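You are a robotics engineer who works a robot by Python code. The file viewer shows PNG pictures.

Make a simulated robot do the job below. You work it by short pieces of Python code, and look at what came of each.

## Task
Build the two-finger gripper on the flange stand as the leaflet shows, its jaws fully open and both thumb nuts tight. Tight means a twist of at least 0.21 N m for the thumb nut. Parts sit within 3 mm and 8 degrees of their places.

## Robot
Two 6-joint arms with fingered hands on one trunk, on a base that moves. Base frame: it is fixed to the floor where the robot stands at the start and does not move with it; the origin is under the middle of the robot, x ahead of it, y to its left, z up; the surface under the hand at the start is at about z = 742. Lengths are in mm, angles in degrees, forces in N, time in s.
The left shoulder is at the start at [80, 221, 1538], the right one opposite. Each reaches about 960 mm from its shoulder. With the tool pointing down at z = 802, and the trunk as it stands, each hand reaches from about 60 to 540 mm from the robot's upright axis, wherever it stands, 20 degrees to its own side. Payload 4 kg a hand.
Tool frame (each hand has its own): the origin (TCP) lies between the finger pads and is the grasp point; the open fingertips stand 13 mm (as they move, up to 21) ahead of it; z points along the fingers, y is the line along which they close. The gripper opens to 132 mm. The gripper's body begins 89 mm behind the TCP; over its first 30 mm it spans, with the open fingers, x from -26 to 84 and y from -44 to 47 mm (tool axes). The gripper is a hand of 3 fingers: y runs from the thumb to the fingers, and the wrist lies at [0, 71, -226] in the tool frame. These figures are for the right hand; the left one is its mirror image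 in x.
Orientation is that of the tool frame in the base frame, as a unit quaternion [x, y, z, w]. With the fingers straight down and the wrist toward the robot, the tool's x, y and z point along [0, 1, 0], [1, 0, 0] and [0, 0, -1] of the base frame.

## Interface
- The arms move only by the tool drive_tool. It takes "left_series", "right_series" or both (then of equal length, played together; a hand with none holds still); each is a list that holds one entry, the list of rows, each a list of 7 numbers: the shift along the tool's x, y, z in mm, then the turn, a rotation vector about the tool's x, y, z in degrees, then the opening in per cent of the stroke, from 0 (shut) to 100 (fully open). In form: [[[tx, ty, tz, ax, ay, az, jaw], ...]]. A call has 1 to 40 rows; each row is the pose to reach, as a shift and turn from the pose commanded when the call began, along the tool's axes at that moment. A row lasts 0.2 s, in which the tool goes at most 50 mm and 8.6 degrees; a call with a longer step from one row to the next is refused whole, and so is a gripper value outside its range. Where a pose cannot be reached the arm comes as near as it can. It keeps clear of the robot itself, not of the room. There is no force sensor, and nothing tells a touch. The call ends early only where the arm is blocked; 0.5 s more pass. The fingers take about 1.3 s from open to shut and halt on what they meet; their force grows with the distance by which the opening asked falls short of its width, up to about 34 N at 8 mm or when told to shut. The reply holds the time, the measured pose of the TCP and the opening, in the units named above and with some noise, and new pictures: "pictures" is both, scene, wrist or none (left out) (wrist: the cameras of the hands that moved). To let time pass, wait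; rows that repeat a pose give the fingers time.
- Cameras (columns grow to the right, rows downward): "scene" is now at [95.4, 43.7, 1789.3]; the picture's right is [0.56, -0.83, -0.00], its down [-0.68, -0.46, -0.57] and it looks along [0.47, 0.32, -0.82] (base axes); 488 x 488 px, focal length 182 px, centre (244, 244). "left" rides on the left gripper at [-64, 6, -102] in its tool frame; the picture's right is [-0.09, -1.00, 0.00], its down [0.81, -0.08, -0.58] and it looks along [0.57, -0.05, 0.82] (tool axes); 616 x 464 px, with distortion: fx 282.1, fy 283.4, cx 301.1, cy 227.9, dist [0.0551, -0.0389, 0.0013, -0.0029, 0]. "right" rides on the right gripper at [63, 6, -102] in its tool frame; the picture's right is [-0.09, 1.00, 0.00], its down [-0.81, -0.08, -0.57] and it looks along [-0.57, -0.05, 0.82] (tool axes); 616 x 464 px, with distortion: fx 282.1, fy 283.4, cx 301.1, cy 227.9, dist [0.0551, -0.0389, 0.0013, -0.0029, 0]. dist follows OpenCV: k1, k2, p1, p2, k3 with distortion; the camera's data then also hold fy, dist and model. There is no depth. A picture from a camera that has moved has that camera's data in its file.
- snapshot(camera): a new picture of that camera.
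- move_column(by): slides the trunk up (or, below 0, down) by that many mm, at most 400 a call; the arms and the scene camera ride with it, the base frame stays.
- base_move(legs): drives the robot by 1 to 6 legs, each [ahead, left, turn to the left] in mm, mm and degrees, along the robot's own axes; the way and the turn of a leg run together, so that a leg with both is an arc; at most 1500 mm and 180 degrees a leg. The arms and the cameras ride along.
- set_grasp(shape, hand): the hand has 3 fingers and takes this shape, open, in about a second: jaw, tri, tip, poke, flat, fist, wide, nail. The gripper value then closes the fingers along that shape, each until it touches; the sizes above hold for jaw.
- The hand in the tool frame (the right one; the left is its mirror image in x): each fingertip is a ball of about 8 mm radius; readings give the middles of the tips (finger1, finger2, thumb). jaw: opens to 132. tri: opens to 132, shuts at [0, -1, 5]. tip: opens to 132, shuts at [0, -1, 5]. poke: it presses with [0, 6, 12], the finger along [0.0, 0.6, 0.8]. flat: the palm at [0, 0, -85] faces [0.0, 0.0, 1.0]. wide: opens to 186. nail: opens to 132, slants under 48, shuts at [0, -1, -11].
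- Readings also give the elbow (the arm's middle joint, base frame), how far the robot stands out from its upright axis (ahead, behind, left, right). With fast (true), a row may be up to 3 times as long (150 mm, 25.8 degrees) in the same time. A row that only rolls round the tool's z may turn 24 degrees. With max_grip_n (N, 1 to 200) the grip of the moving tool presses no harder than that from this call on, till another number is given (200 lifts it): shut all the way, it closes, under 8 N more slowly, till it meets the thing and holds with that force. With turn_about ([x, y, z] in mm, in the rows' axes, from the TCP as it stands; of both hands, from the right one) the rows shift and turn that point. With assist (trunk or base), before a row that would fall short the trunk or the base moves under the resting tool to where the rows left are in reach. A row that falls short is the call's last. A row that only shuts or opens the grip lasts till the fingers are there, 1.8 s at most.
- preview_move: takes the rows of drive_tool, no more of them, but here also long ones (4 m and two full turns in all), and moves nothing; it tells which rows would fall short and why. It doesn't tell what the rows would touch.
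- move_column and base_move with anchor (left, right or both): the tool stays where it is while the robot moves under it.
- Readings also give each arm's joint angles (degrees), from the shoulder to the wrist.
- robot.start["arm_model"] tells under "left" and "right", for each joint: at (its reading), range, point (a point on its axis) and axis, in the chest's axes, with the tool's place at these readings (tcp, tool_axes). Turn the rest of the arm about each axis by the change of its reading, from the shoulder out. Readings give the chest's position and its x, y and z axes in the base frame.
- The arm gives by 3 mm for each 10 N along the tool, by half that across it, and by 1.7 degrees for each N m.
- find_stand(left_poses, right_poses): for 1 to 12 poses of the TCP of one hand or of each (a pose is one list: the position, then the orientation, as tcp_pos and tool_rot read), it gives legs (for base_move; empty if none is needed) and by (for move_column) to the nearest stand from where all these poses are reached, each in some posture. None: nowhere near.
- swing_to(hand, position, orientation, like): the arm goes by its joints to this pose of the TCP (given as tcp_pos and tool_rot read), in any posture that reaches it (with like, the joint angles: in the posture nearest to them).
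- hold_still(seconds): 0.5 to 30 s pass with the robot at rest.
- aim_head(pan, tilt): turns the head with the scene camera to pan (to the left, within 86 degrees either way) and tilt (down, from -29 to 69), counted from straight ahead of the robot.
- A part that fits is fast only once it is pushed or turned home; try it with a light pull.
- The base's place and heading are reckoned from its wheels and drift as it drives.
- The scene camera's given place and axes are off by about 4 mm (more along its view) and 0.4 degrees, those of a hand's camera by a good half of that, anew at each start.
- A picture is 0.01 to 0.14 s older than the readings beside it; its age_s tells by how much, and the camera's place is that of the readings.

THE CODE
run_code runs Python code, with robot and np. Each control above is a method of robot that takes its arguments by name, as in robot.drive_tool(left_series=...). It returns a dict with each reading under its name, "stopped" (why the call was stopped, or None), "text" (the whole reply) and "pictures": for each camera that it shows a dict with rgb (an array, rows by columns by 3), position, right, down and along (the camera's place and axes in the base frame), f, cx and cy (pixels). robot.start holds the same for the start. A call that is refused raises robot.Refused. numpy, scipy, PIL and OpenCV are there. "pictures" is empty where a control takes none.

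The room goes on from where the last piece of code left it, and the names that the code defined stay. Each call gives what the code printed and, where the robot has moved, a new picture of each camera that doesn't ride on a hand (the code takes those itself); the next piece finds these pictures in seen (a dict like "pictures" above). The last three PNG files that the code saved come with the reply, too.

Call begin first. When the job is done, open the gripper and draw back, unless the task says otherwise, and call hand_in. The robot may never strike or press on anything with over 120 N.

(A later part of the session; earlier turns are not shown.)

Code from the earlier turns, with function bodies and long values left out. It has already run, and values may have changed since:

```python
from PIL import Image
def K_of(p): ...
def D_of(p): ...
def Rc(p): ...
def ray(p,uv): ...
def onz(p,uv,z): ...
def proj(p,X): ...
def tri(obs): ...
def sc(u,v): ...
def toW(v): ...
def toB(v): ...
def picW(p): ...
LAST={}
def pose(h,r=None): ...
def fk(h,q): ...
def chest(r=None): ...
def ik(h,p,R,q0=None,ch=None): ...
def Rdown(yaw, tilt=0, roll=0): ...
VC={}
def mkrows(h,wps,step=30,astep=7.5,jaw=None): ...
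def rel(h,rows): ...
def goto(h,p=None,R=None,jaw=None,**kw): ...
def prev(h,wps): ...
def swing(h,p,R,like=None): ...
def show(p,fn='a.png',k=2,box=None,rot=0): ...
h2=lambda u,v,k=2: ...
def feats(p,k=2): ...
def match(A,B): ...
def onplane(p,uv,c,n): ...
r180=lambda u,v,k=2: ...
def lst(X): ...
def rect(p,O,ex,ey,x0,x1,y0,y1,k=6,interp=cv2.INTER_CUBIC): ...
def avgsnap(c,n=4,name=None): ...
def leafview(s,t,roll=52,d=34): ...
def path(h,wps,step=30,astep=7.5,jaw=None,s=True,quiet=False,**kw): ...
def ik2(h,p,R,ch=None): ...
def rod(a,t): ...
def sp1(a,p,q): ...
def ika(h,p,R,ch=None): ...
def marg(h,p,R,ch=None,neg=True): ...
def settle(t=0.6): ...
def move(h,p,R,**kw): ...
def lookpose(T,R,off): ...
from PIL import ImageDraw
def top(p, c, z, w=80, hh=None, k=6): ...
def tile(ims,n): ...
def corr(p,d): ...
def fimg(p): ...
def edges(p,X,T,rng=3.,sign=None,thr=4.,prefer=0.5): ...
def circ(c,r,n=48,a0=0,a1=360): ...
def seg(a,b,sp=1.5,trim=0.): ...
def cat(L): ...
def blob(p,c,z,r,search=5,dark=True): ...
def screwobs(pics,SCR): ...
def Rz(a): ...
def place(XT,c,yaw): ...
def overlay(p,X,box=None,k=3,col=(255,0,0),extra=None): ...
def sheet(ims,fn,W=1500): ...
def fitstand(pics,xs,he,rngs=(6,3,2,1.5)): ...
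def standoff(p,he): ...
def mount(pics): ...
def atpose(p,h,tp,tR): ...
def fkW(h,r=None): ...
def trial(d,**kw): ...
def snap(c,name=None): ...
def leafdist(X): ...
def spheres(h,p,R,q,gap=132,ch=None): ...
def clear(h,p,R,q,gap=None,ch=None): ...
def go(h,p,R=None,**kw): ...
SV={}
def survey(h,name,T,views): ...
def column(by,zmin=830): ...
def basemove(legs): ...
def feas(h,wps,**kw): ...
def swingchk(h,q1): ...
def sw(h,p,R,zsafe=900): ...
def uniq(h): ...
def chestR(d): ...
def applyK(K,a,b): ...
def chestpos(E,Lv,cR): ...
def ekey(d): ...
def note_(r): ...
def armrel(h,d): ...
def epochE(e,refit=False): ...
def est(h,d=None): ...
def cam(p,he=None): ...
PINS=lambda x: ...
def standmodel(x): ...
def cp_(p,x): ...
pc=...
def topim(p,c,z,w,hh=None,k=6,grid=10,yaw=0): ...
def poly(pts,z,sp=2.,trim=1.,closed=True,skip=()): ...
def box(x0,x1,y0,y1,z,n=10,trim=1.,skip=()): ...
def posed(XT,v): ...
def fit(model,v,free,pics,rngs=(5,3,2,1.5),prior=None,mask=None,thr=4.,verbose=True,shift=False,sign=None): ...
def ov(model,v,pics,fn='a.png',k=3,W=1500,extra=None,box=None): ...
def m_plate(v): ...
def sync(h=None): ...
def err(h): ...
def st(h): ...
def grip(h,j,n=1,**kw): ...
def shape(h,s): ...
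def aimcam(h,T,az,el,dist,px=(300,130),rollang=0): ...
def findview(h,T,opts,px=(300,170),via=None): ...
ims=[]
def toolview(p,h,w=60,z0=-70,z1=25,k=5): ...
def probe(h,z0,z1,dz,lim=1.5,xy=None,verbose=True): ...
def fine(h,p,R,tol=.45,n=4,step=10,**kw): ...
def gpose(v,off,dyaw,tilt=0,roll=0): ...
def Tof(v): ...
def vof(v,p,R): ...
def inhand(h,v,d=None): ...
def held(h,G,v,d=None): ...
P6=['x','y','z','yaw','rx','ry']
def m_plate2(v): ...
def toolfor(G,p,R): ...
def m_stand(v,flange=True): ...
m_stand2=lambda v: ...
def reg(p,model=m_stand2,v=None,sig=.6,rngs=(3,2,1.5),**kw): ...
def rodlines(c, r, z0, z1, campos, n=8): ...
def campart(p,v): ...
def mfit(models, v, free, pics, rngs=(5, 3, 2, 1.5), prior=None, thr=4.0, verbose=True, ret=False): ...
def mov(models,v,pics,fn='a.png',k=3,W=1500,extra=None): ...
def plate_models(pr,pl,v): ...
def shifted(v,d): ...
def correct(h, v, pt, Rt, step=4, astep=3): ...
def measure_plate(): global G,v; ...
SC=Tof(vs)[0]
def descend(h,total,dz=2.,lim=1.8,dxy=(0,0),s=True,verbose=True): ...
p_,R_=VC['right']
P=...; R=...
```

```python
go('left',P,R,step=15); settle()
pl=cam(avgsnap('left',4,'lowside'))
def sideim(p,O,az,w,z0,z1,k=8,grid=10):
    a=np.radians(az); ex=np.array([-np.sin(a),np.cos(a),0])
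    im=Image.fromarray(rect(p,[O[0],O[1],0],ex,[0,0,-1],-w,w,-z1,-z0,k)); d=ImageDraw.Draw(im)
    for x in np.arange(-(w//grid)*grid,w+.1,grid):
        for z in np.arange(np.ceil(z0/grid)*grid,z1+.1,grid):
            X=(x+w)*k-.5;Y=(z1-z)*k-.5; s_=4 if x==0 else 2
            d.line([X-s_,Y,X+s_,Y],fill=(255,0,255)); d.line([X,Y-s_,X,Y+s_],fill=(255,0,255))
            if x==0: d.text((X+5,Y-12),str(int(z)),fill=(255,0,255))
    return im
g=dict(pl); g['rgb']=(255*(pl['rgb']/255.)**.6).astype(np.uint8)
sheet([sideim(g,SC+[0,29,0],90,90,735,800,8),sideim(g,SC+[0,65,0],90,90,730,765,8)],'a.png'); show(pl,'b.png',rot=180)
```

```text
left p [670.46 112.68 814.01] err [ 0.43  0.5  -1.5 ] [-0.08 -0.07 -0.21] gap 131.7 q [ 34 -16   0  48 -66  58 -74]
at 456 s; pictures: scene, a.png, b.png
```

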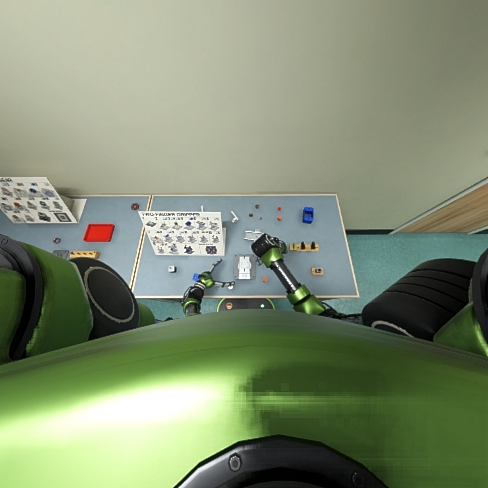

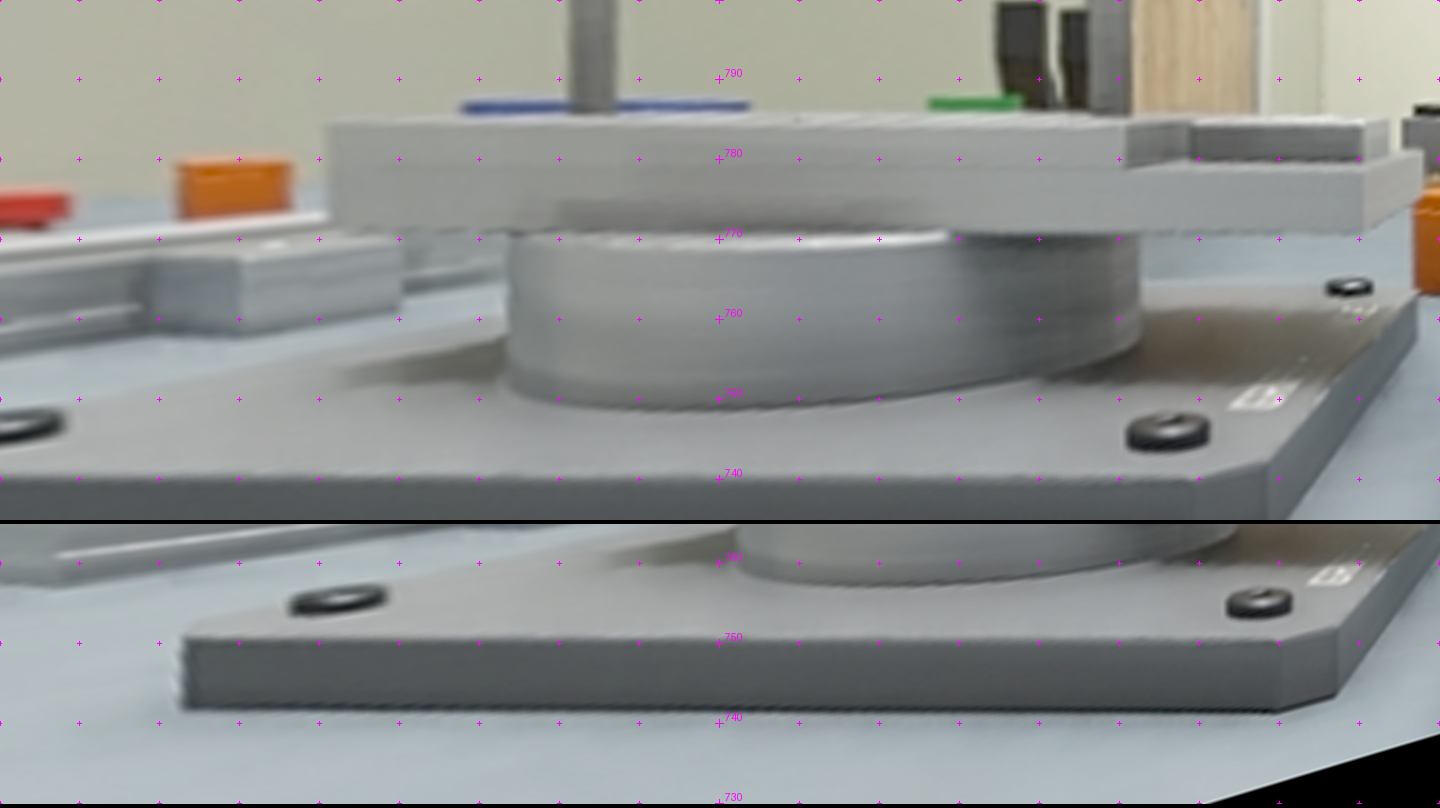

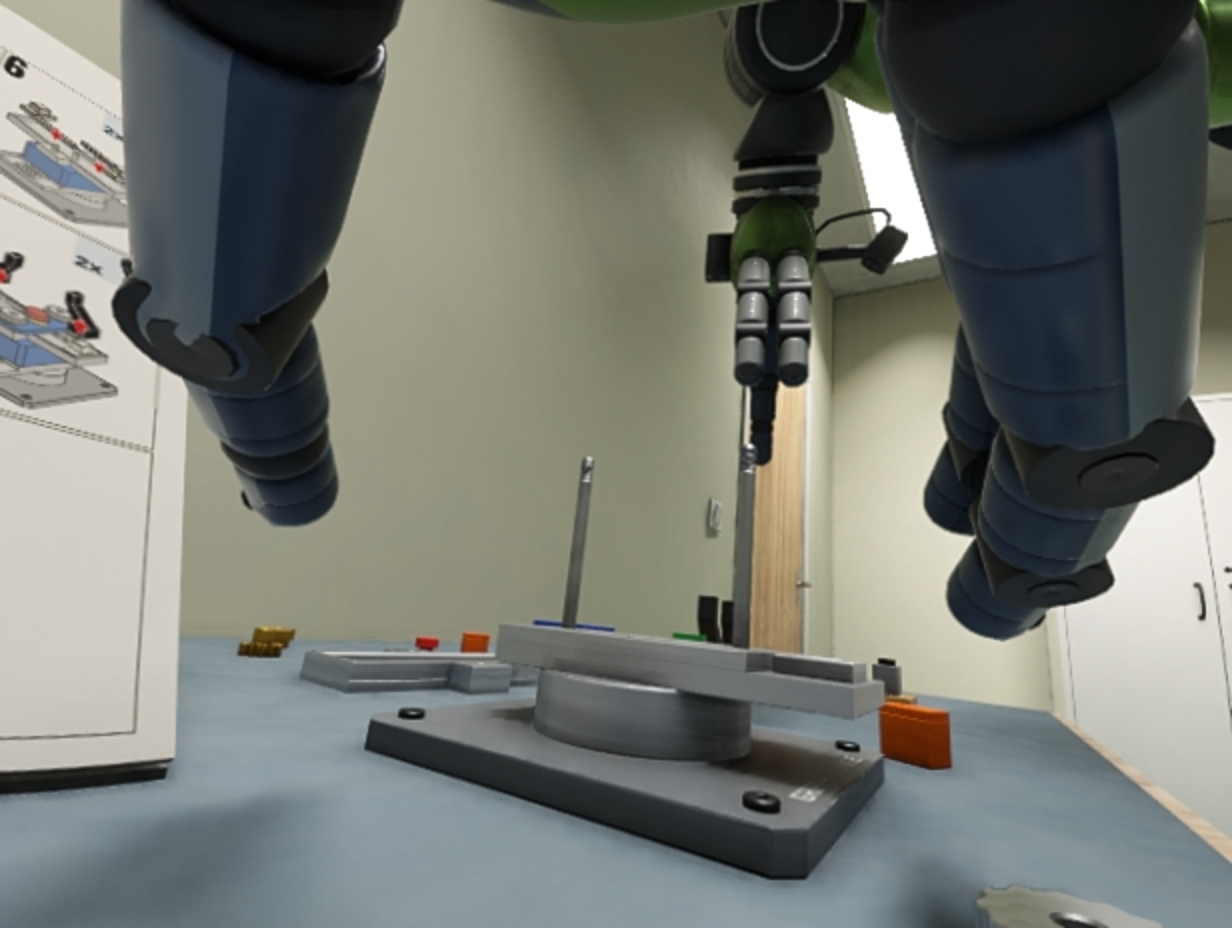

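```python
go('left',[660,160,900],Rdown(210,0,10),step=20)
pc=onz(cam(SV['rack'][0]),h2(862,250),775); print(pc)
for az,el,d in [(200,35,190),(160,35,190)]:
    o=findview('right',pc,[(az,el,d,0),(az,el+10,d,0)],px=(300,120))
    if o:
        print(spheres('right',*o,None)[0][:3]); go('right',*o); settle(); SV.setdefault('pcb',[]).append(avgsnap('right',3))
ims=[]
for p in SV['pcb']:
    u,v_=proj(cam(p),pc).astype(int); ims.append(Image.fromarray(p['rgb']).crop((u-70,v_-70,u+70,v_+70)).resize((700,700),Image.BICUBIC).rotate(180))
sheet(ims,'a.png')
MO=[cam(p) for p in SV['motor']]
sheet([topim(p,[716,433],781,35,35,k=7) for p in MO],'b.png')
```

```text
Traceback (most recent call last):
  File "code56", line 2, in <module>
    go('left',[660,160,900],Rdown(210,0,10),step=20)
    ~~^^^^^^^^^^^^^^^^^^^^^^^^^^^^^^^^^^^^^^^^^^^^^^
  File "code26", line 42, in go
    m=feas(h,[(p,R)]); assert m>0.5,('infeasible',m)
                              ^^^^^
AssertionError: ('infeasible', -98)
at 456 s; pictures: none, as the robot has not moved
```

```python
def spheres(h,p,R,q,gap=132,ch=None):
    sx=1 if h=='right' else -1; g=gap/2+9
    L=[((0,-g,4),11),((12,g,4),11),((-12,g,4),11),((0,-g*.6-38,-42),14),((12,g*.5+36,-42),14),((-12,g*.5+36,-42),14),((0,0,-120),48),((sx*75,6,-120),28),((0,30,-170),50),((0,71,-226),65)]
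    X=[p+R@np.array(a,float) for a,_ in L]; r=[b for _,b in L]
    if q is not None:
        cp,cR=ch or chest(); pts=[cp+cR@x for x in fk(h,q)[2]]
        for t in (0,.25,.5,.75): X.append(pts[3]+(pts[5]-pts[3])*t); r.append(65 if t<.3 else 50)
    return np.array(X),np.array(r)
p_,R_=est('left'); go('left',p_+[-20,20,150],R_,step=20)
for P,R in [([640,220,1000],Rdown(230)),([620,200,980],Rdown(230,0,20))]:
    mg,q=marg('left',P,R); print(mg,q,swingchk('left',q))
```

```text
left hand would fall short: row 1, 2 (row 1: the arm would meet the robot's body; short by 25.0 mm and 0.0 degrees; the last pose is in reach with the trunk moved by -800.0 mm; with assist the robot l
Traceback (most recent call last):
  File "code57", line 10, in <module>
    p_,R_=est('left'); go('left',p_+[-20,20,150],R_,step=20)
                       ~~^^^^^^^^^^^^^^^^^^^^^^^^^^^^^^^^^^^
  File "code26", line 42, in go
    m=feas(h,[(p,R)]); assert m>0.5,('infeasible',m)
                              ^^^^^
AssertionError: ('infeasible', -96)
at 456 s; pictures: scene
```

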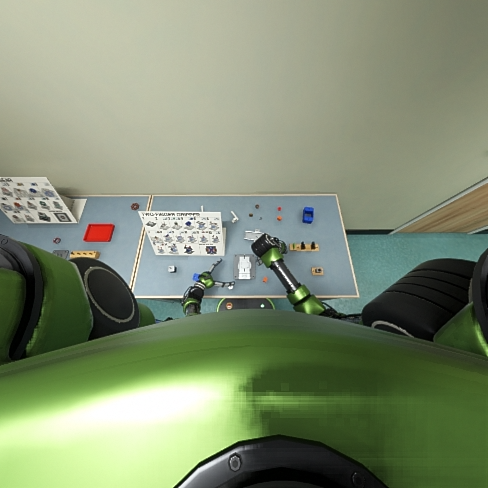

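```python
go('left',*aimcam('left',SC+[0,0,15],120,25,230,(300,170)),step=15)
go('left',[690,200,930],Rdown(210),step=20)
pc=onz(cam(SV['rack'][0]),h2(862,250),775); print(pc)
for az,el,d in [(205,35,190),(155,35,190)]:
    o=findview('right',pc,[(az,el,d,0),(az,el+10,d,0)],px=(300,120))
    if o:
        print(spheres('right',*o,None)[0][:3]); go('right',*o); settle(); SV.setdefault('pcb',[]).append(avgsnap('right',3))
ims=[]
for p in SV['pcb']:
    u,v_=proj(cam(p),pc).astype(int); ims.append(Image.fromarray(p['rgb']).crop((u-70,v_-70,u+70,v_+70)).resize((700,700),Image.BICUBIC).rotate(180))
sheet(ims,'a.png')
MO=[cam(p) for p in SV['motor']]
sheet([topim(p,[716,433],781,35,35,k=7) for p in MO],'b.png')
```

```text
STOPPED None [('left hand out of reach, approached as far as the arm can', "row 4 (row 4: the arm can't take that pose from this posture; short by 5.0 mm and 4.0 degrees)")]
left p [671.77  95.84 845.69] err [-0.84  3.28 -2.92] [-3.21 -1.75  0.01] gap 131.7 q [-10 -31   0  86 -35   3 -88]
Traceback (most recent call last):
  File "code58", line 2, in <module>
    go('left',*aimcam('left',SC+[0,0,15],120,25,230,(300,170)),step=15)
    ~~^^^^^^^^^^^^^^^^^^^^^^^^^^^^^^^^^^^^^^^^^^^^^^^^^^^^^^^^^^^^^^^^^
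  File "code26", line 43, in go
    return goto(h,p,R,**kw)
  File "code6", line 38, in goto
    def goto(h,p=None,R=None,jaw=None,**kw): return path(h,[(p,R,jaw)],**kw)
                                                    ~~~~^^^^^^^^^^^^^^^^^^^^
  File "code16", line 13, in path
    print('STOPPED',r['stopped'],[(k,r[k]) for k in odd]); st(h); raise RuntimeError('stopped')
                                                                  ^^^^^^^^^^^^^^^^^^^^^^^^^^^^^
RuntimeError: stopped
at 458 s; pictures: scene
```

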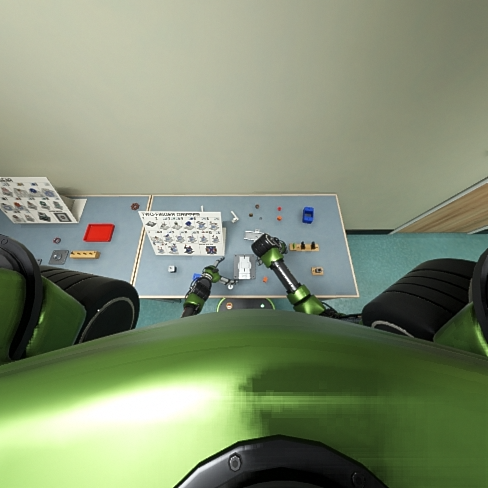

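```python
sw('left',[690,200,930],Rdown(210),zsafe=795)
pc=onz(cam(SV['rack'][0]),h2(862,250),775); print(pc)
for az,el,d in [(205,35,190),(155,35,190)]:
    o=findview('right',pc,[(az,el,d,0),(az,el+10,d,0)],px=(300,120))
    if o:
        print(spheres('right',*o,None)[0][:3]); go('right',*o); settle(); SV.setdefault('pcb',[]).append(avgsnap('right',3))
ims=[]
for p in SV['pcb']:
    u,v_=proj(cam(p),pc).astype(int); ims.append(Image.fromarray(p['rgb']).crop((u-70,v_-70,u+70,v_+70)).resize((700,700),Image.BICUBIC).rotate(180))
sheet(ims,'a.png')
MO=[cam(p) for p in SV['motor']]
sheet([topim(p,[716,433],781,35,35,k=7) for p in MO],'b.png')
```

```text
swing clearance 68 826
left p [689.53 200.56 929.4 ] err [-0.47  0.56 -0.6 ] [-0.16 -0.18 -0.1 ] gap 131.7 q [ -16  -28    0  113  -33  -59 -122]
[ 842.72 -288.75  775.  ]
(205, 35, 190, 0) [ 805.93 -308.35  848.11] 26.4
[[ 841.43 -374.4   843.93]
 [ 766.88 -243.8   838.39]
 [ 783.27 -235.99  854.08]]
right p [ 806.45 -307.42  848.3 ] err [0.52 0.93 0.19] [0.15 0.02 0.07] gap 131.5 q [  24  -16    0   80   -4  -10 -121]
(155, 35, 190, 0) [ 804.06 -273.17  848.11] 38.7
[[ 776.28 -342.82  843.93]
 [ 828.4  -201.77  838.39]
 [ 844.93 -209.3   854.08]]
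right p [ 804.63 -271.81  847.96] err [ 0.57  1.36 -0.14] [-0.27  0.06  0.01] gap 131.5 q [-16 -10   0  75 -56 -76 -14]
at 466 s; pictures: scene, a.png, b.png
```

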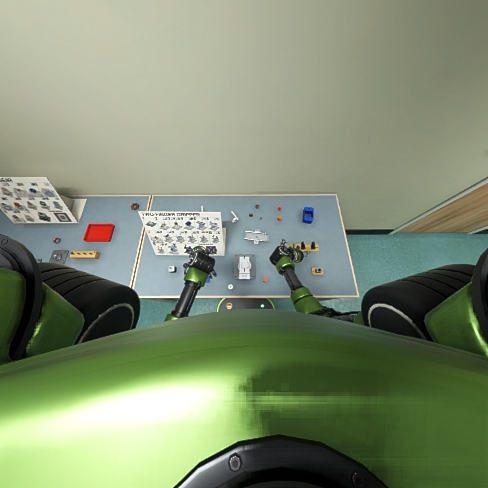

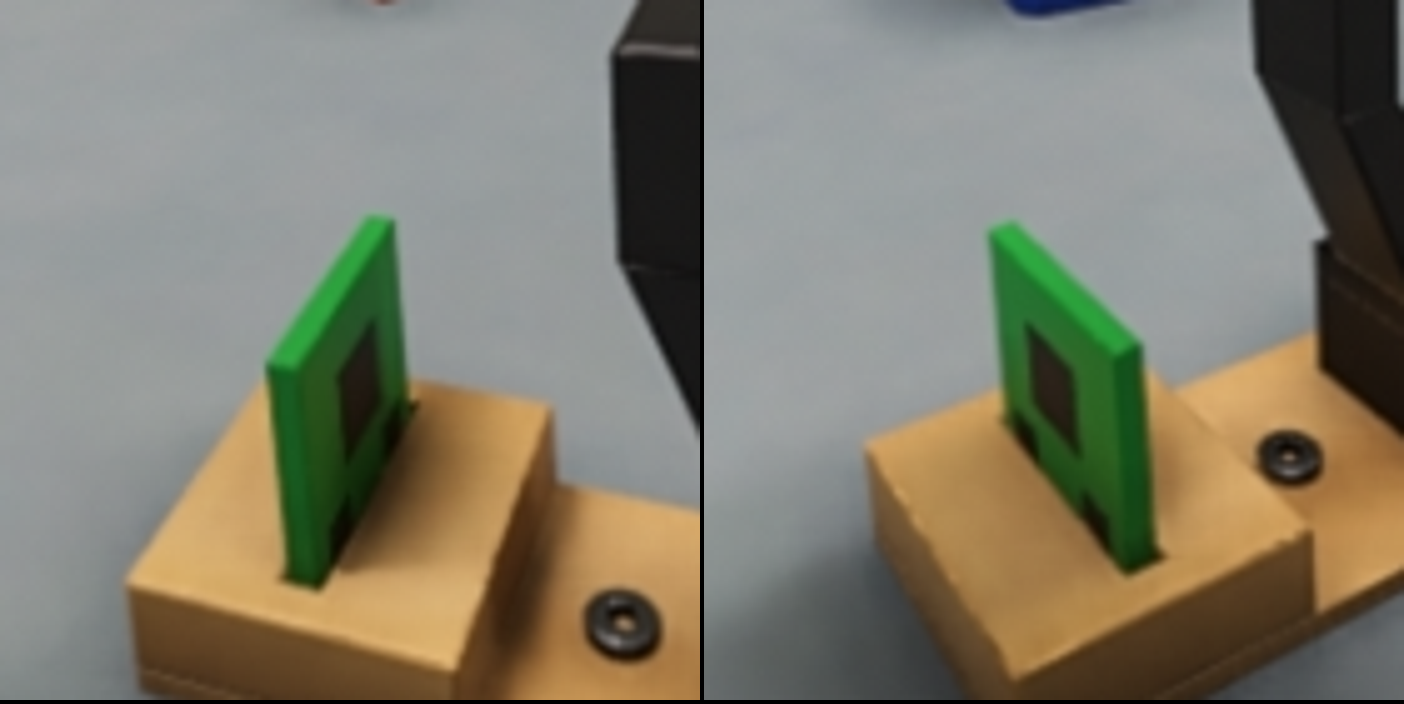

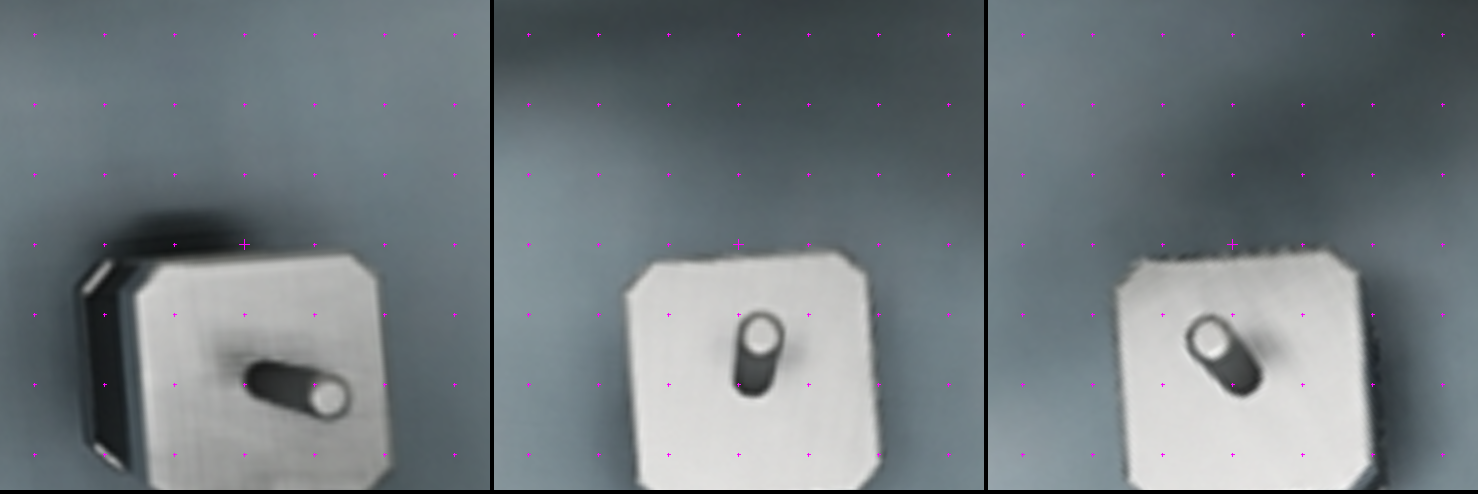

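```python
PB=[cam(p) for p in SV['pcb']]
def c180(p,T,x,y,half=70,k=5):
    u,v_=proj(p,T).astype(int); return (u+half-1-((x+.5)/k-.5), v_+half-1-((y+.5)/k-.5))
for n,(a,b) in dict(nearL=((269,360),(1112-704,348)),nearR=((298,366),(1141-704,341)),farL=((367,214),(989-704,230)),baseNear=((322,588),(1153-704,560)),blockNL=((128,578),(1010-704,680))).items():
    print(n,tri([(PB[0],c180(PB[0],pc,*a)),(PB[1],c180(PB[1],pc,*b))]))
def m_motor(v):
    a=v['a'];c=v['c']
    return cat([poly([(a,-a+c),(a,a-c),(a-c,a),(-a+c,a),(-a,a-c),(-a,-a+c),(-a+c,-a),(a-c,-a)],0,-6,.7),circ([0,0,v['sh']],v['sr'],12)])
a,_=tri([(MO[1],h2(584,240)),(MO[0],proj(MO[0],[716-22,433-12,781]))]); print(a)
vm=dict(x=696.5,y=431,z=781,yaw=3.5,a=17.3,c=4,sh=a[2]-781,sr=2)
vm=fit(m_motor,vm,['x','y','z','yaw','a','c','sh','sr'],MO,shift=True); ov(m_motor,vm,MO,k=5)
# black fingers
RK=[cam(p) for p in SV['rack']]
print(tri([(RK[0],h2(541,361)),(RK[1],h2(533,300))]),tri([(RK[0],h2(764,341)),(RK[1],h2(697,427))]))
```

```text
nearL (array([ 824.23, -288.08,  785.69]), [array([-0. ,  0.2]), array([-0.1, -0.2])])
nearR (array([ 824.01, -291.62,  785.54]), [array([ 0. , -0.2]), array([0.1, 0.2])])
farL (array([ 855.15, -287.78,  785.52]), [array([ 0. , -0.3]), array([0.1, 0.3])])
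baseNear (array([ 824.55, -291.47,  756.58]), [array([ 0. , -0.1]), array([0. , 0.1])])
blockNL (array([ 818.31, -269.62,  757.22]), [array([ 0.1, -0.5]), array([0.2, 0.6])])
[696.62 431.19 807.12]
{'x': 696.58, 'y': 431.09, 'z': 782.5, 'yaw': 4.12, 'a': 17.07, 'c': 3.79, 'sh': 23.97, 'sr': 1.97} n 180 med 0.13 inl 0.98
(array([ 850.67, -392.4 ,  818.52]), [array([0.1, 0.2]), array([ 0.1, -0.2])]) (array([ 850.78, -329.69,  819.25]), [array([0. , 0.1]), array([ 0. , -0.1])])
at 466 s; pictures: a.png
```

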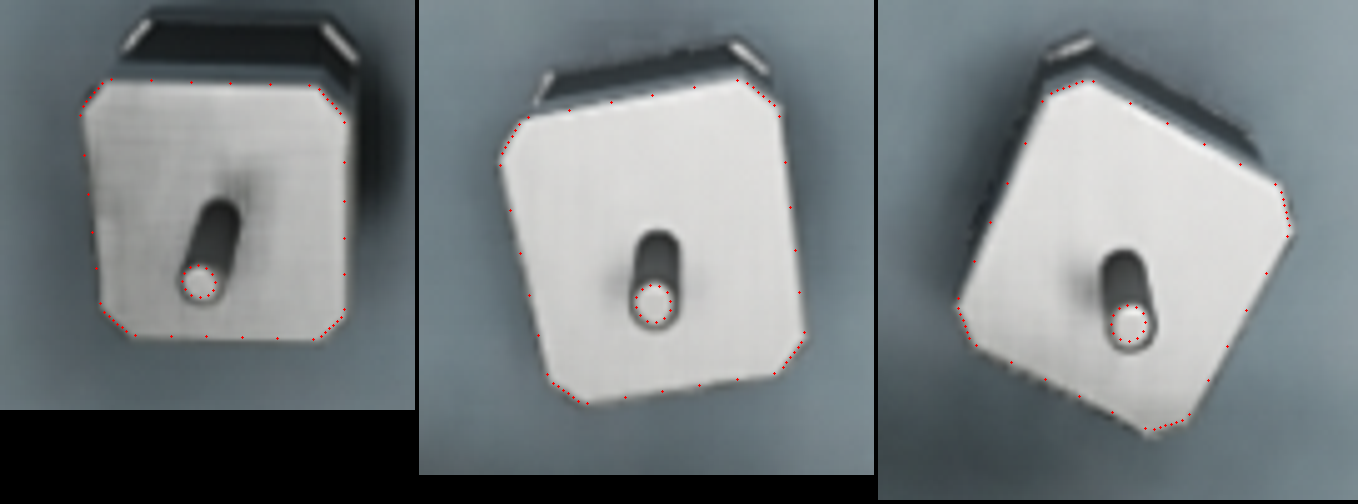

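```python
go('right',[800,-300,900],Rdown(90))
survey('right','rack2',[840,-340,790],[(90,0,0,(0,0,75)),(120,0,0,(0,0,75)),(65,0,0,(0,0,75))])
o=findview('right',[840,-340,790],[(180,20,220,0),(170,25,220,0)],px=(300,130)); print(spheres('right',*o,None)[0][:3])
go('right',*o); settle(); SV['rack2'].append(avgsnap('right',3))
RK=[cam(p) for p in SV['rack2']]
def gam(p,g=.55): q=dict(p); q['rgb']=(255*(p['rgb']/255.)**g).astype(np.uint8); q.pop('fl',None); return q
sheet([sideim(gam(RK[-1]),[832,-350],180,90,735,830,8)],'a.png')
sheet([topim(gam(p),[840,-350],819,70,25,k=8) for p in RK[:3]],'b.png')
```

```text
right p [ 799.71 -301.58  898.97] err [-0.29 -1.58 -1.03] [ 0.12 -0.34 -0.2 ] gap 131.5 q [  2  -3   0  87 -40 -84 -87]
rack2 90 [ 839.87 -339.2   863.7 ]
rack2 120 [ 839.16 -338.6   867.  ]
rack2 65 [ 839.97 -340.5   865.5 ]
(180, 20, 220, 0) [ 752.48 -341.85  856.4 ] 29.6
[[ 757.8  -416.71  853.29]
 [ 746.57 -266.87  845.1 ]
 [ 760.67 -266.67  864.53]]
right p [ 752.07 -341.32  857.81] err [-0.4   0.54  1.41] [ 0.27 -0.16 -0.14] gap 131.5 q [  24  -25    0   80 -109  -19    6]
at 477 s; pictures: scene, a.png, b.png
```

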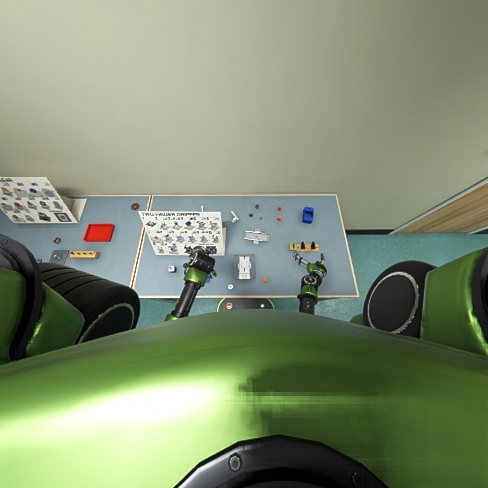

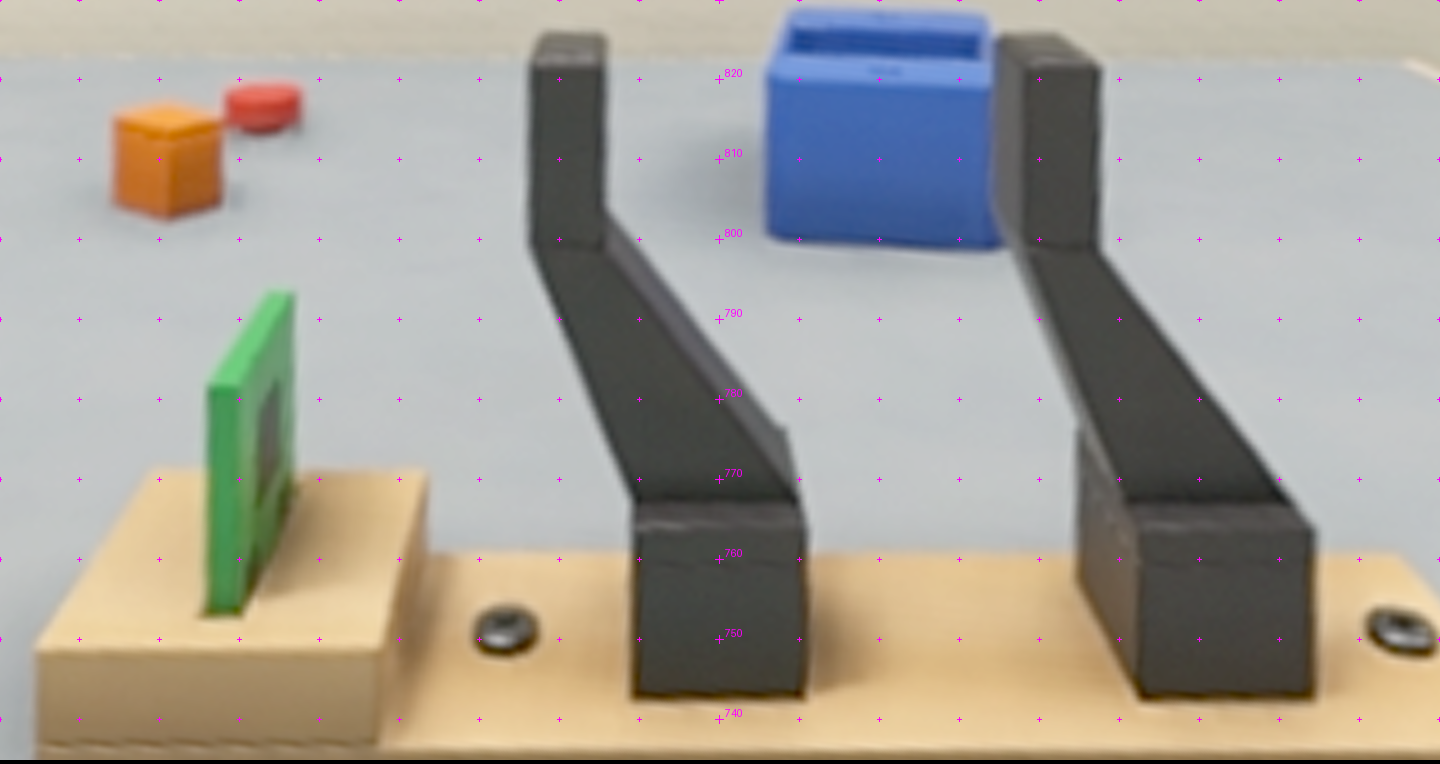

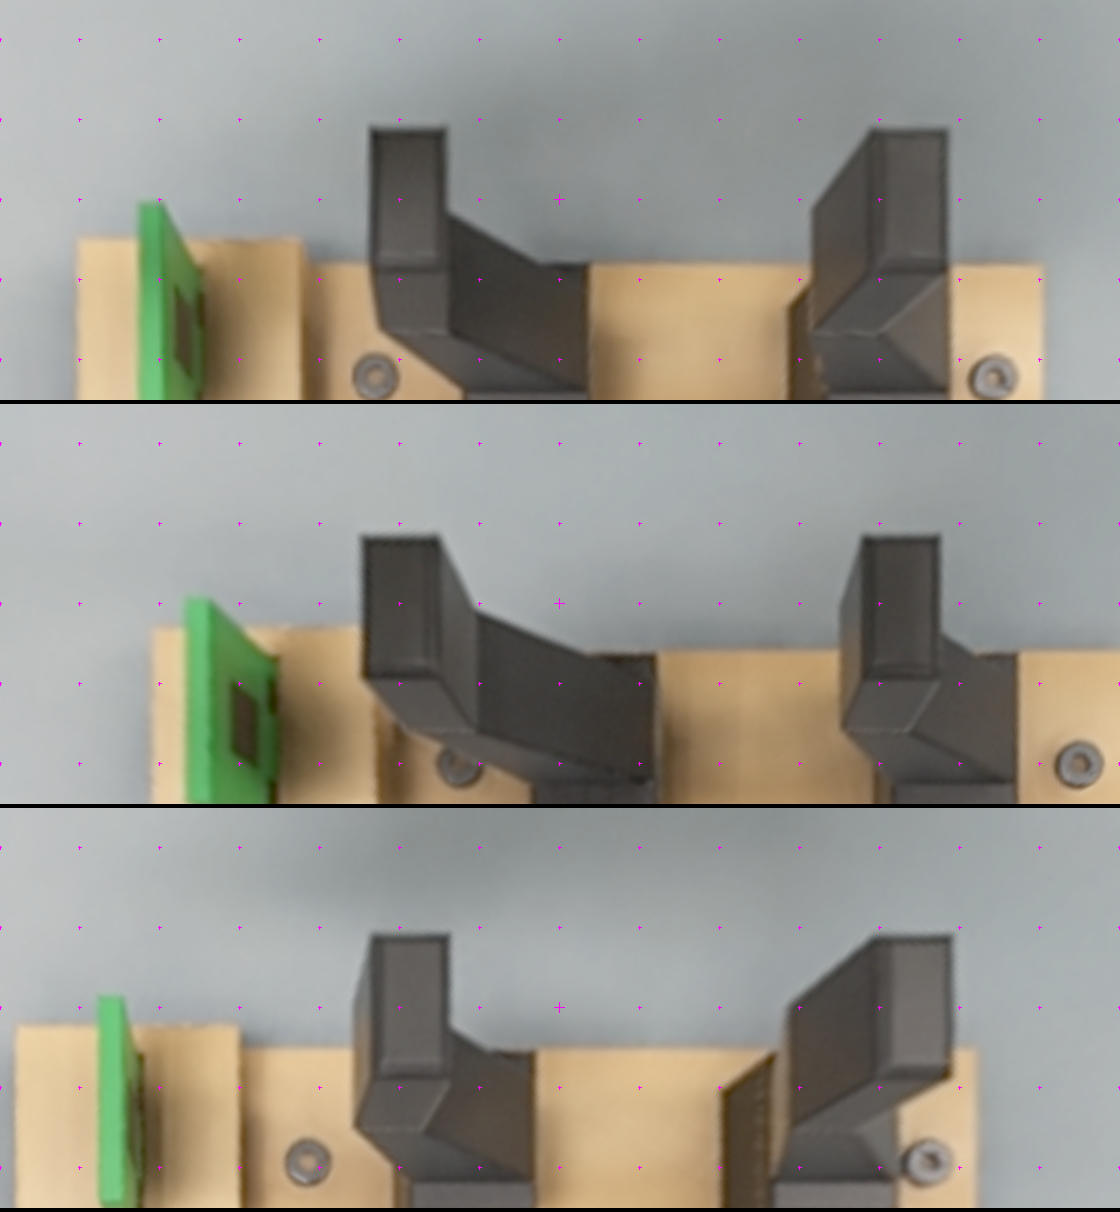

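```python
def handpts(h,gap):
    sx=1 if h=='right' else -1; g=gap/2
    th=[(-g-8.5,4.5),(-np.interp(gap,[0,13,29,58,132],[24,28,35,45,75]),-15),(-np.interp(gap,[0,13,29,58,132],[45,48,54,62,80]),-43),(-32,-92)]
    fi=[(g+8,5),(np.interp(gap,[0,13,29,58,132],[28,33,41,54,85]),-7),(np.interp(gap,[0,13,29,58,132],[45,48,53,61,78]),-43),(30,-92)]
    X=[];r=[]
    for x,ch_ in ((0,th),(12,fi),(-12,fi)):
        for (a,b),rr in zip(zip(ch_[:-1],ch_[1:]),(8.5,9,10)):
            for t in np.linspace(0,1,6): X.append((x,a[0]+(b[0]-a[0])*t,a[1]+(b[1]-a[1])*t)); r.append(rr)
        X.append((x,ch_[0][0]+np.sign(ch_[0][0])*5,11)); r.append(4)
    for y in (-20,0,20): X.append((0,y,-118)); r.append(32)
    X+=[(sx*66,6,-108),(sx*80,6,-125),(-sx*34,15,-115),(0,35,-170)]; r+=[15,18,16,48]
    return np.array(X,float),np.array(r,float)
OB={'plate':(638,768,-19,40,784),'rod1':(677,684,7,14,860),'rod2':(753,760,7,14,860),'stand':(643,793,-55,75,753),'f1':(830,849,-336,-326,823),'f1b':(826,853,-362,-330,790),'f2':(830,849,-398,-388,823),'f2b':(826,853,-424,-392,790),
    'holder':(817,862,-440,-268,757),'cam':(680,725,-430,-375,790),'house':(1000,1110,-440,-360,780),'motor':(677,716,411,451,807),'pad1':(620,660,-145,-105,770),'pad2':(1020,1056,-235,-195,770),'rail':(860,965,-150,15,762),'table':(540,1240,-620,1500,741.3)}
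def obclear(h,p,R,gap=None,ignore=(),verbose=False):
    X,r=handpts(h,LAST[h+'_finger_gap'] if gap is None else gap); X=X@R.T+p; out={}
    for k,(u0,u1,v0,v1,zt) in OB.items():
        if k in ignore: continue
        d=np.c_[np.maximum(u0-X[:,0],X[:,0]-u1),np.maximum(v0-X[:,1],X[:,1]-v1),X[:,2]-zt]
        out[k]=(np.linalg.norm(np.maximum(d,0),axis=1)+np.minimum(d.max(1),0)-r).min()
    k=min(out,key=out.get)
    if verbose: print({a:round(float(b),1) for a,b in out.items() if b<25})
    return out[k],k
def go(h,p,R=None,mind=12,ignore=(),**kw):
    R=est(h)[1] if R is None else R
    m=feas(h,[(p,R)]); assert m>0.5,('infeasible',m)
    rows=mkrows(h,[(p,R)],8,3); c0=obclear(h,*VC[h],ignore=ignore)[0]; c=min(obclear(h,a,b,ignore=ignore) for a,b,_ in rows)
    assert c[0]>min(mind,c0-.5),('obstacle',c)
    return goto(h,p,R,**kw)
def m_pcb(v,cams=None):
    a,b=v['a'],v['b']
    return box(-a,a,-b,b,0,8,.5)
def m_pcb2(c):
    def m(v):
        a,b=v['a'],v['b']; L=[seg([-a+1,s*b,0],[a-1,s*b,0],-10) for s in (1,-1)]+[seg([s*a,-b+.6,0],[s*a,b-.6,0],-3) for s in (1,-1)]
        sx=np.sign(c[0]); L+=[seg([sx*a,s*b,-1],[sx*a,s*b,-v['h']],-10) for s in (1,-1)]
        if abs(c[1])>15: L.append(seg([-sx*a,np.sign(c[1])*b,-1],[-sx*a,np.sign(c[1])*b,-v['h']],-10))
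        return cat(L)
    return m
vb=dict(x=839.6,y=-289.7,z=785.6,yaw=0,rx=0,ry=0,a=15.5,b=1.8,h=26)
pp=PB+RK; M=[m_pcb2(campart(p,vb)) for p in pp]
vb=mfit(M,vb,P6+['a','b'],pp,rngs=(2.5,2,1.5)); mov(M,vb,pp,k=5)
Rg=Rdown(90+vb['yaw'],0,-32); print(Rg)
cb=np.array([vb['x']-2.2,vb['y'],vb['z']-9.3]); Pg=cb-Rg[:,2]*4.6
for g in (10,14,18): obclear('right',Pg,Rg,g,verbose=True)
print(marg('right',Pg,Rg)); Pt=SC+[-2.2,-22.5,48.5-9.3]-Rg[:,2]*4.6; obclear('right',Pt,Rg,14,verbose=True); print(marg('right',Pt,Rg))
```

```text
{'x': 839.38, 'y': -289.95, 'z': 785.25, 'yaw': 0.05, 'rx': 0.75, 'ry': 0.21, 'a': 15.76, 'b': 1.88} [(50, 0.45, 0.68), (53, 0.35, 0.91), (56, 0.33, 0.75), (48, 0.61, 0.46), (56, 0.23, 0.93), (53, 0.22, 0.89)]
[[-0.85 -0.    0.53]
 [-0.    1.    0.  ]
 [-0.53  0.   -0.85]]
{'f1': -1.1, 'f1b': 2.7, 'holder': 3.2, 'table': 18.9}
{'f1': -1.9, 'f1b': 1.8, 'holder': 3.2, 'table': 18.9}
{'f1': -2.6, 'f1b': 0.6, 'holder': 3.2, 'table': 18.9}
(np.float64(55.55466505387551), array([ -0.9 ,  -3.04,   0.  ,  57.55, -65.25, -45.67, -32.58]))
{'plate': 9.5, 'rod1': 6.3, 'rod2': 18.5}
(np.float64(24.233269686401087), array([-61.5 ,   0.21,   0.  ,  61.02, -41.54, -90.77,  -5.91]))
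at 477 s; pictures: a.png
```

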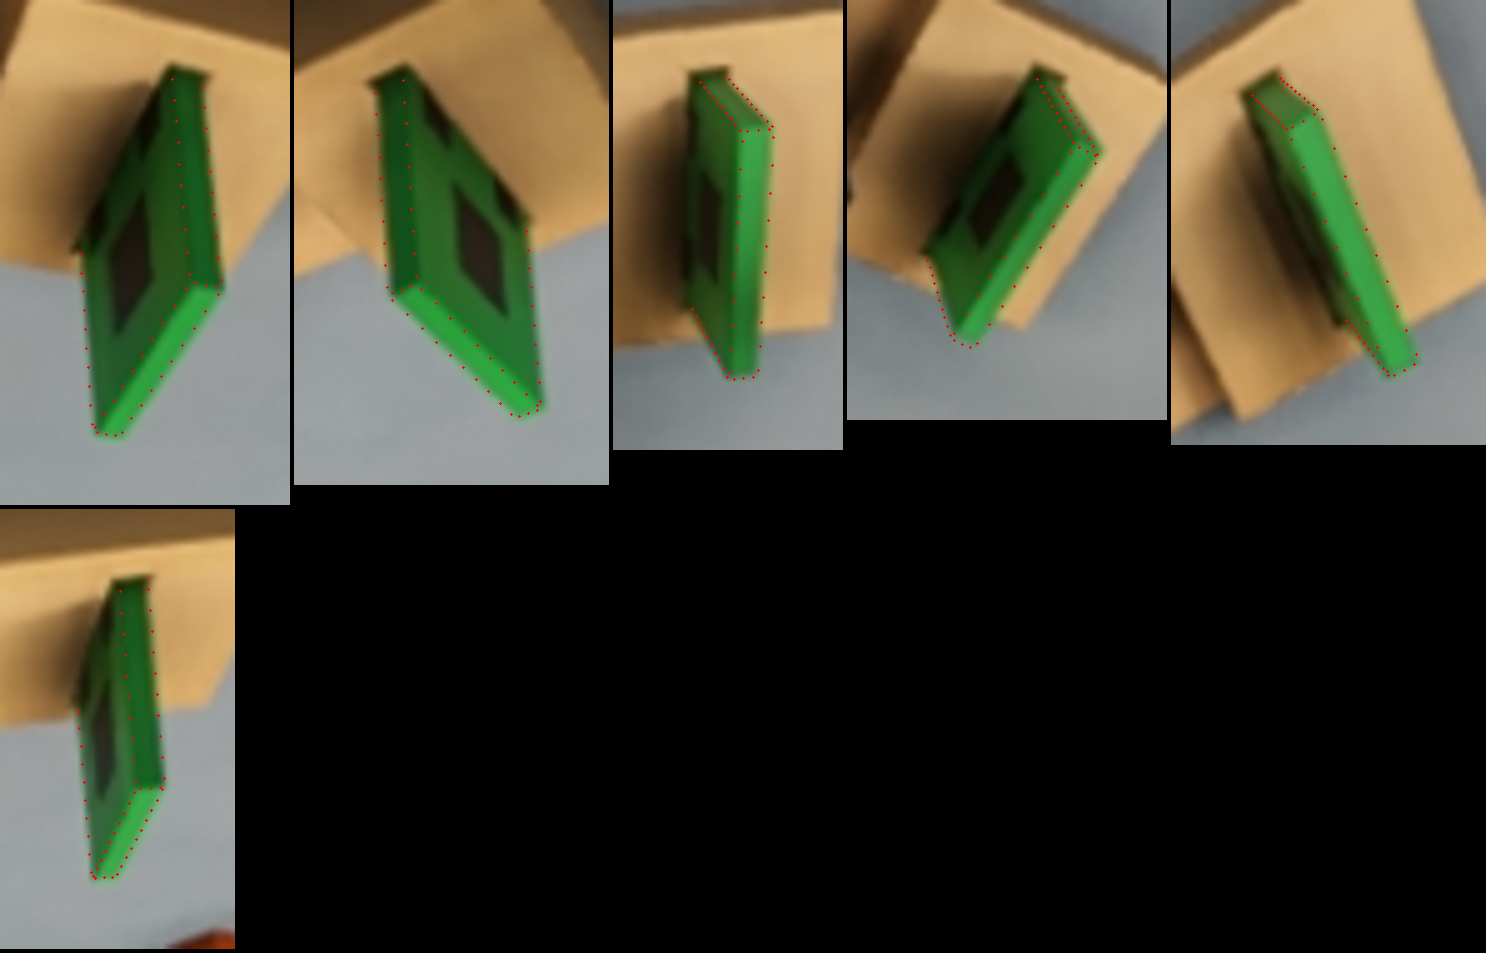

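```python
def fingercloud(c=(839.7,-331.0,822.5),yaw=90):
    # local x = towards the gripping face; origin = top of the tip
    P=[]
    for z in np.arange(0,-76,-1.5):
        x1=np.interp(-z,[0,23,55,76],[4.7,4.7,-8.5,-8.5]); x0=np.interp(-z,[0,23,55,76],[-4.7,-4.7,-29,-29.5]); w=np.interp(-z,[0,23,55,56,76],[8.8,8.8,10.5,13,13])
        for x in np.linspace(x0,x1,8):
            for y in np.linspace(-w,w,8): P.append((x,y,z))
    return np.array(P)@Rz(yaw).T+np.array(c)
from scipy.spatial import cKDTree
def cloudclear(h,p,R,gap,C):
    X,r=handpts(h,gap); X=X@R.T+p; return (cKDTree(C).query(X)[0]-r).min()
FC=fingercloud()
for lean in (32,36,40):
    Rg=Rdown(90,0,-lean); cb=np.array([vb['x']-12.8+12*np.cos(np.radians(lean)),vb['y'],vb['z']-2.8-12*np.sin(np.radians(lean))]); Pg=cb-Rg[:,2]*4.6
    print(lean,[round(min(cloudclear('right',Pg-Rg[:,2]*t,Rg,g,FC) for t in np.arange(0,60,3)),1) for g in (4,10,14)],[round(min(cloudclear('right',Pg+[0,0,t],Rg,g,FC) for t in np.arange(0,60,3)),1) for g in (4,10,14)],obclear('right',Pg,Rg,10,ignore=('f1','f1b')))
```

```text
32 [np.float64(1.5), np.float64(0.4), np.float64(-0.3)] [np.float64(1.2), np.float64(0.1), np.float64(-0.5)] (np.float64(3.303259951312498), 'holder')
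36 [np.float64(3.2), np.float64(2.3), np.float64(1.6)] [np.float64(2.7), np.float64(1.8), np.float64(1.0)] (np.float64(2.1642752892914814), 'holder')
40 [np.float64(5.1), np.float64(4.1), np.float64(3.5)] [np.float64(4.3), np.float64(3.1), np.float64(2.1)] (np.float64(1.1192430398721172), 'holder')
at 477 s; pictures: none, as the robot has not moved
```

```python
lean=37; Rg=Rdown(90,0,-lean); cb=np.array([vb['x']-12.8+12*np.cos(np.radians(lean)),vb['y']+.5,vb['z']-2.8-12*np.sin(np.radians(lean))]); Pg=cb-Rg[:,2]*4.6
grip('right',9); settle(.5)
go('right',Pg-Rg[:,2]*70+[0,1,10],Rg)
fine('right',Pg-Rg[:,2]*35+[0,1,0],Rg)
p=cam(avgsnap('right',3)); M=[m_pcb2(campart(p,vb))]; v=mfit(M,vb,['x','y'],[p],rngs=(3,2,1.5)); ov(M[0],v,[p],k=3,box=(150,80,450,330))
print(LAST['right_finger_gap'],LAST['right_fingertips'])
```

```text
right p [ 791.61 -289.51  844.73] err [ 0.34 -1.05 -0.07] [-0.3   0.24  0.02] gap 10.1 q [ -1 -18   0  82 -61 -48 -39]
right at [ 811.46 -287.62  806.93] err [-0.87  0.83  0.08] [ 0.23 -0.1   0.03] tries 4
{'x': 839.07, 'y': -289.91} [(45, 0.37, 0.73)]
10.1 [[12.0, 14.4, 6.2], [-12.7, 14.5, 5.7], [-0.9, -14.8, 3.6]]
at 486 s; pictures: scene, a.png
```

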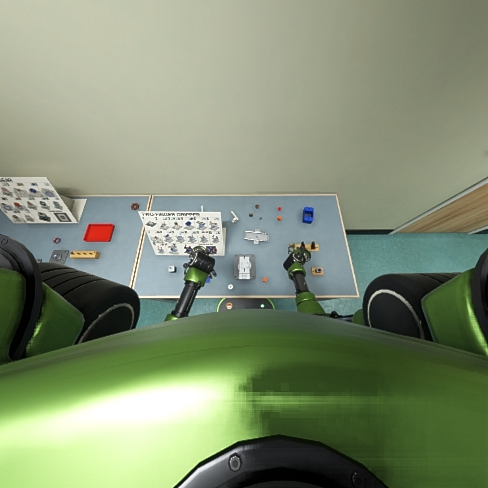

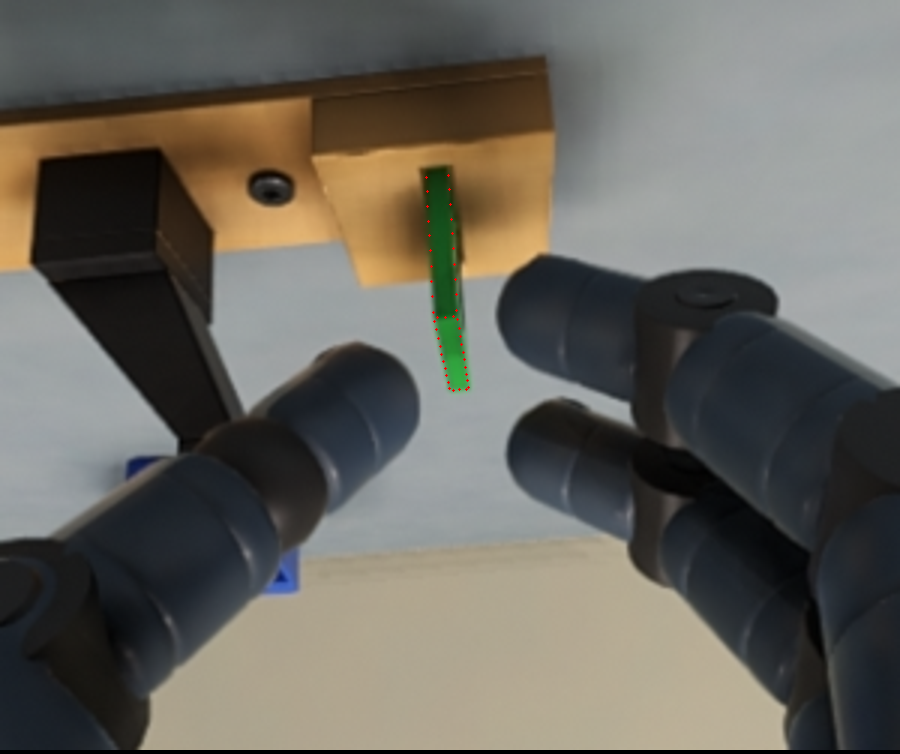

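```python
goto('right',Pg-Rg[:,2]*8,Rg,step=6,quiet=True); settle(.5); st('right')
goto('right',Pg,Rg,step=4,quiet=True); settle(.5); st('right')
p0=cam(avgsnap('right',2))
print(grip('right',0,max_grip_n=12)); settle(1); st('right'); print(LAST['right_fingertips'])
p=cam(avgsnap('right',3)); sheet(ov(M[0],vb,[p0,p],None,k=3,box=(180,80,430,330)),'a.png',1600)
```

```text
right p [ 829.13 -289.68  784.73] err [ 0.55 -0.23 -0.56] [-0.29  0.02  0.08] gap 10.1 q [ -1  -6   0  60 -71 -43 -24]
right p [ 833.69 -289.09  778.91] err [0.29 0.36 0.01] [0.21 0.02 0.22] gap 11.3 q [  0  -5   0  57 -72 -42 -23]
(0.0, array([[ 12.4,   8.2,   4.6],
       [-12. ,   7.1,   4.7],
       [  0.3,  -8.1,   4. ]]))
right p [ 833.7  -289.77  779.  ] err [ 0.3  -0.32  0.1 ] [ 0.25 -0.05  0.06] gap 0.0 q [  0  -5   0  57 -72 -42 -23]
[[12.4, 8.2, 4.6], [-12.0, 7.1, 4.7], [0.3, -8.1, 4.0]]
at 491 s; pictures: scene, a.png
```

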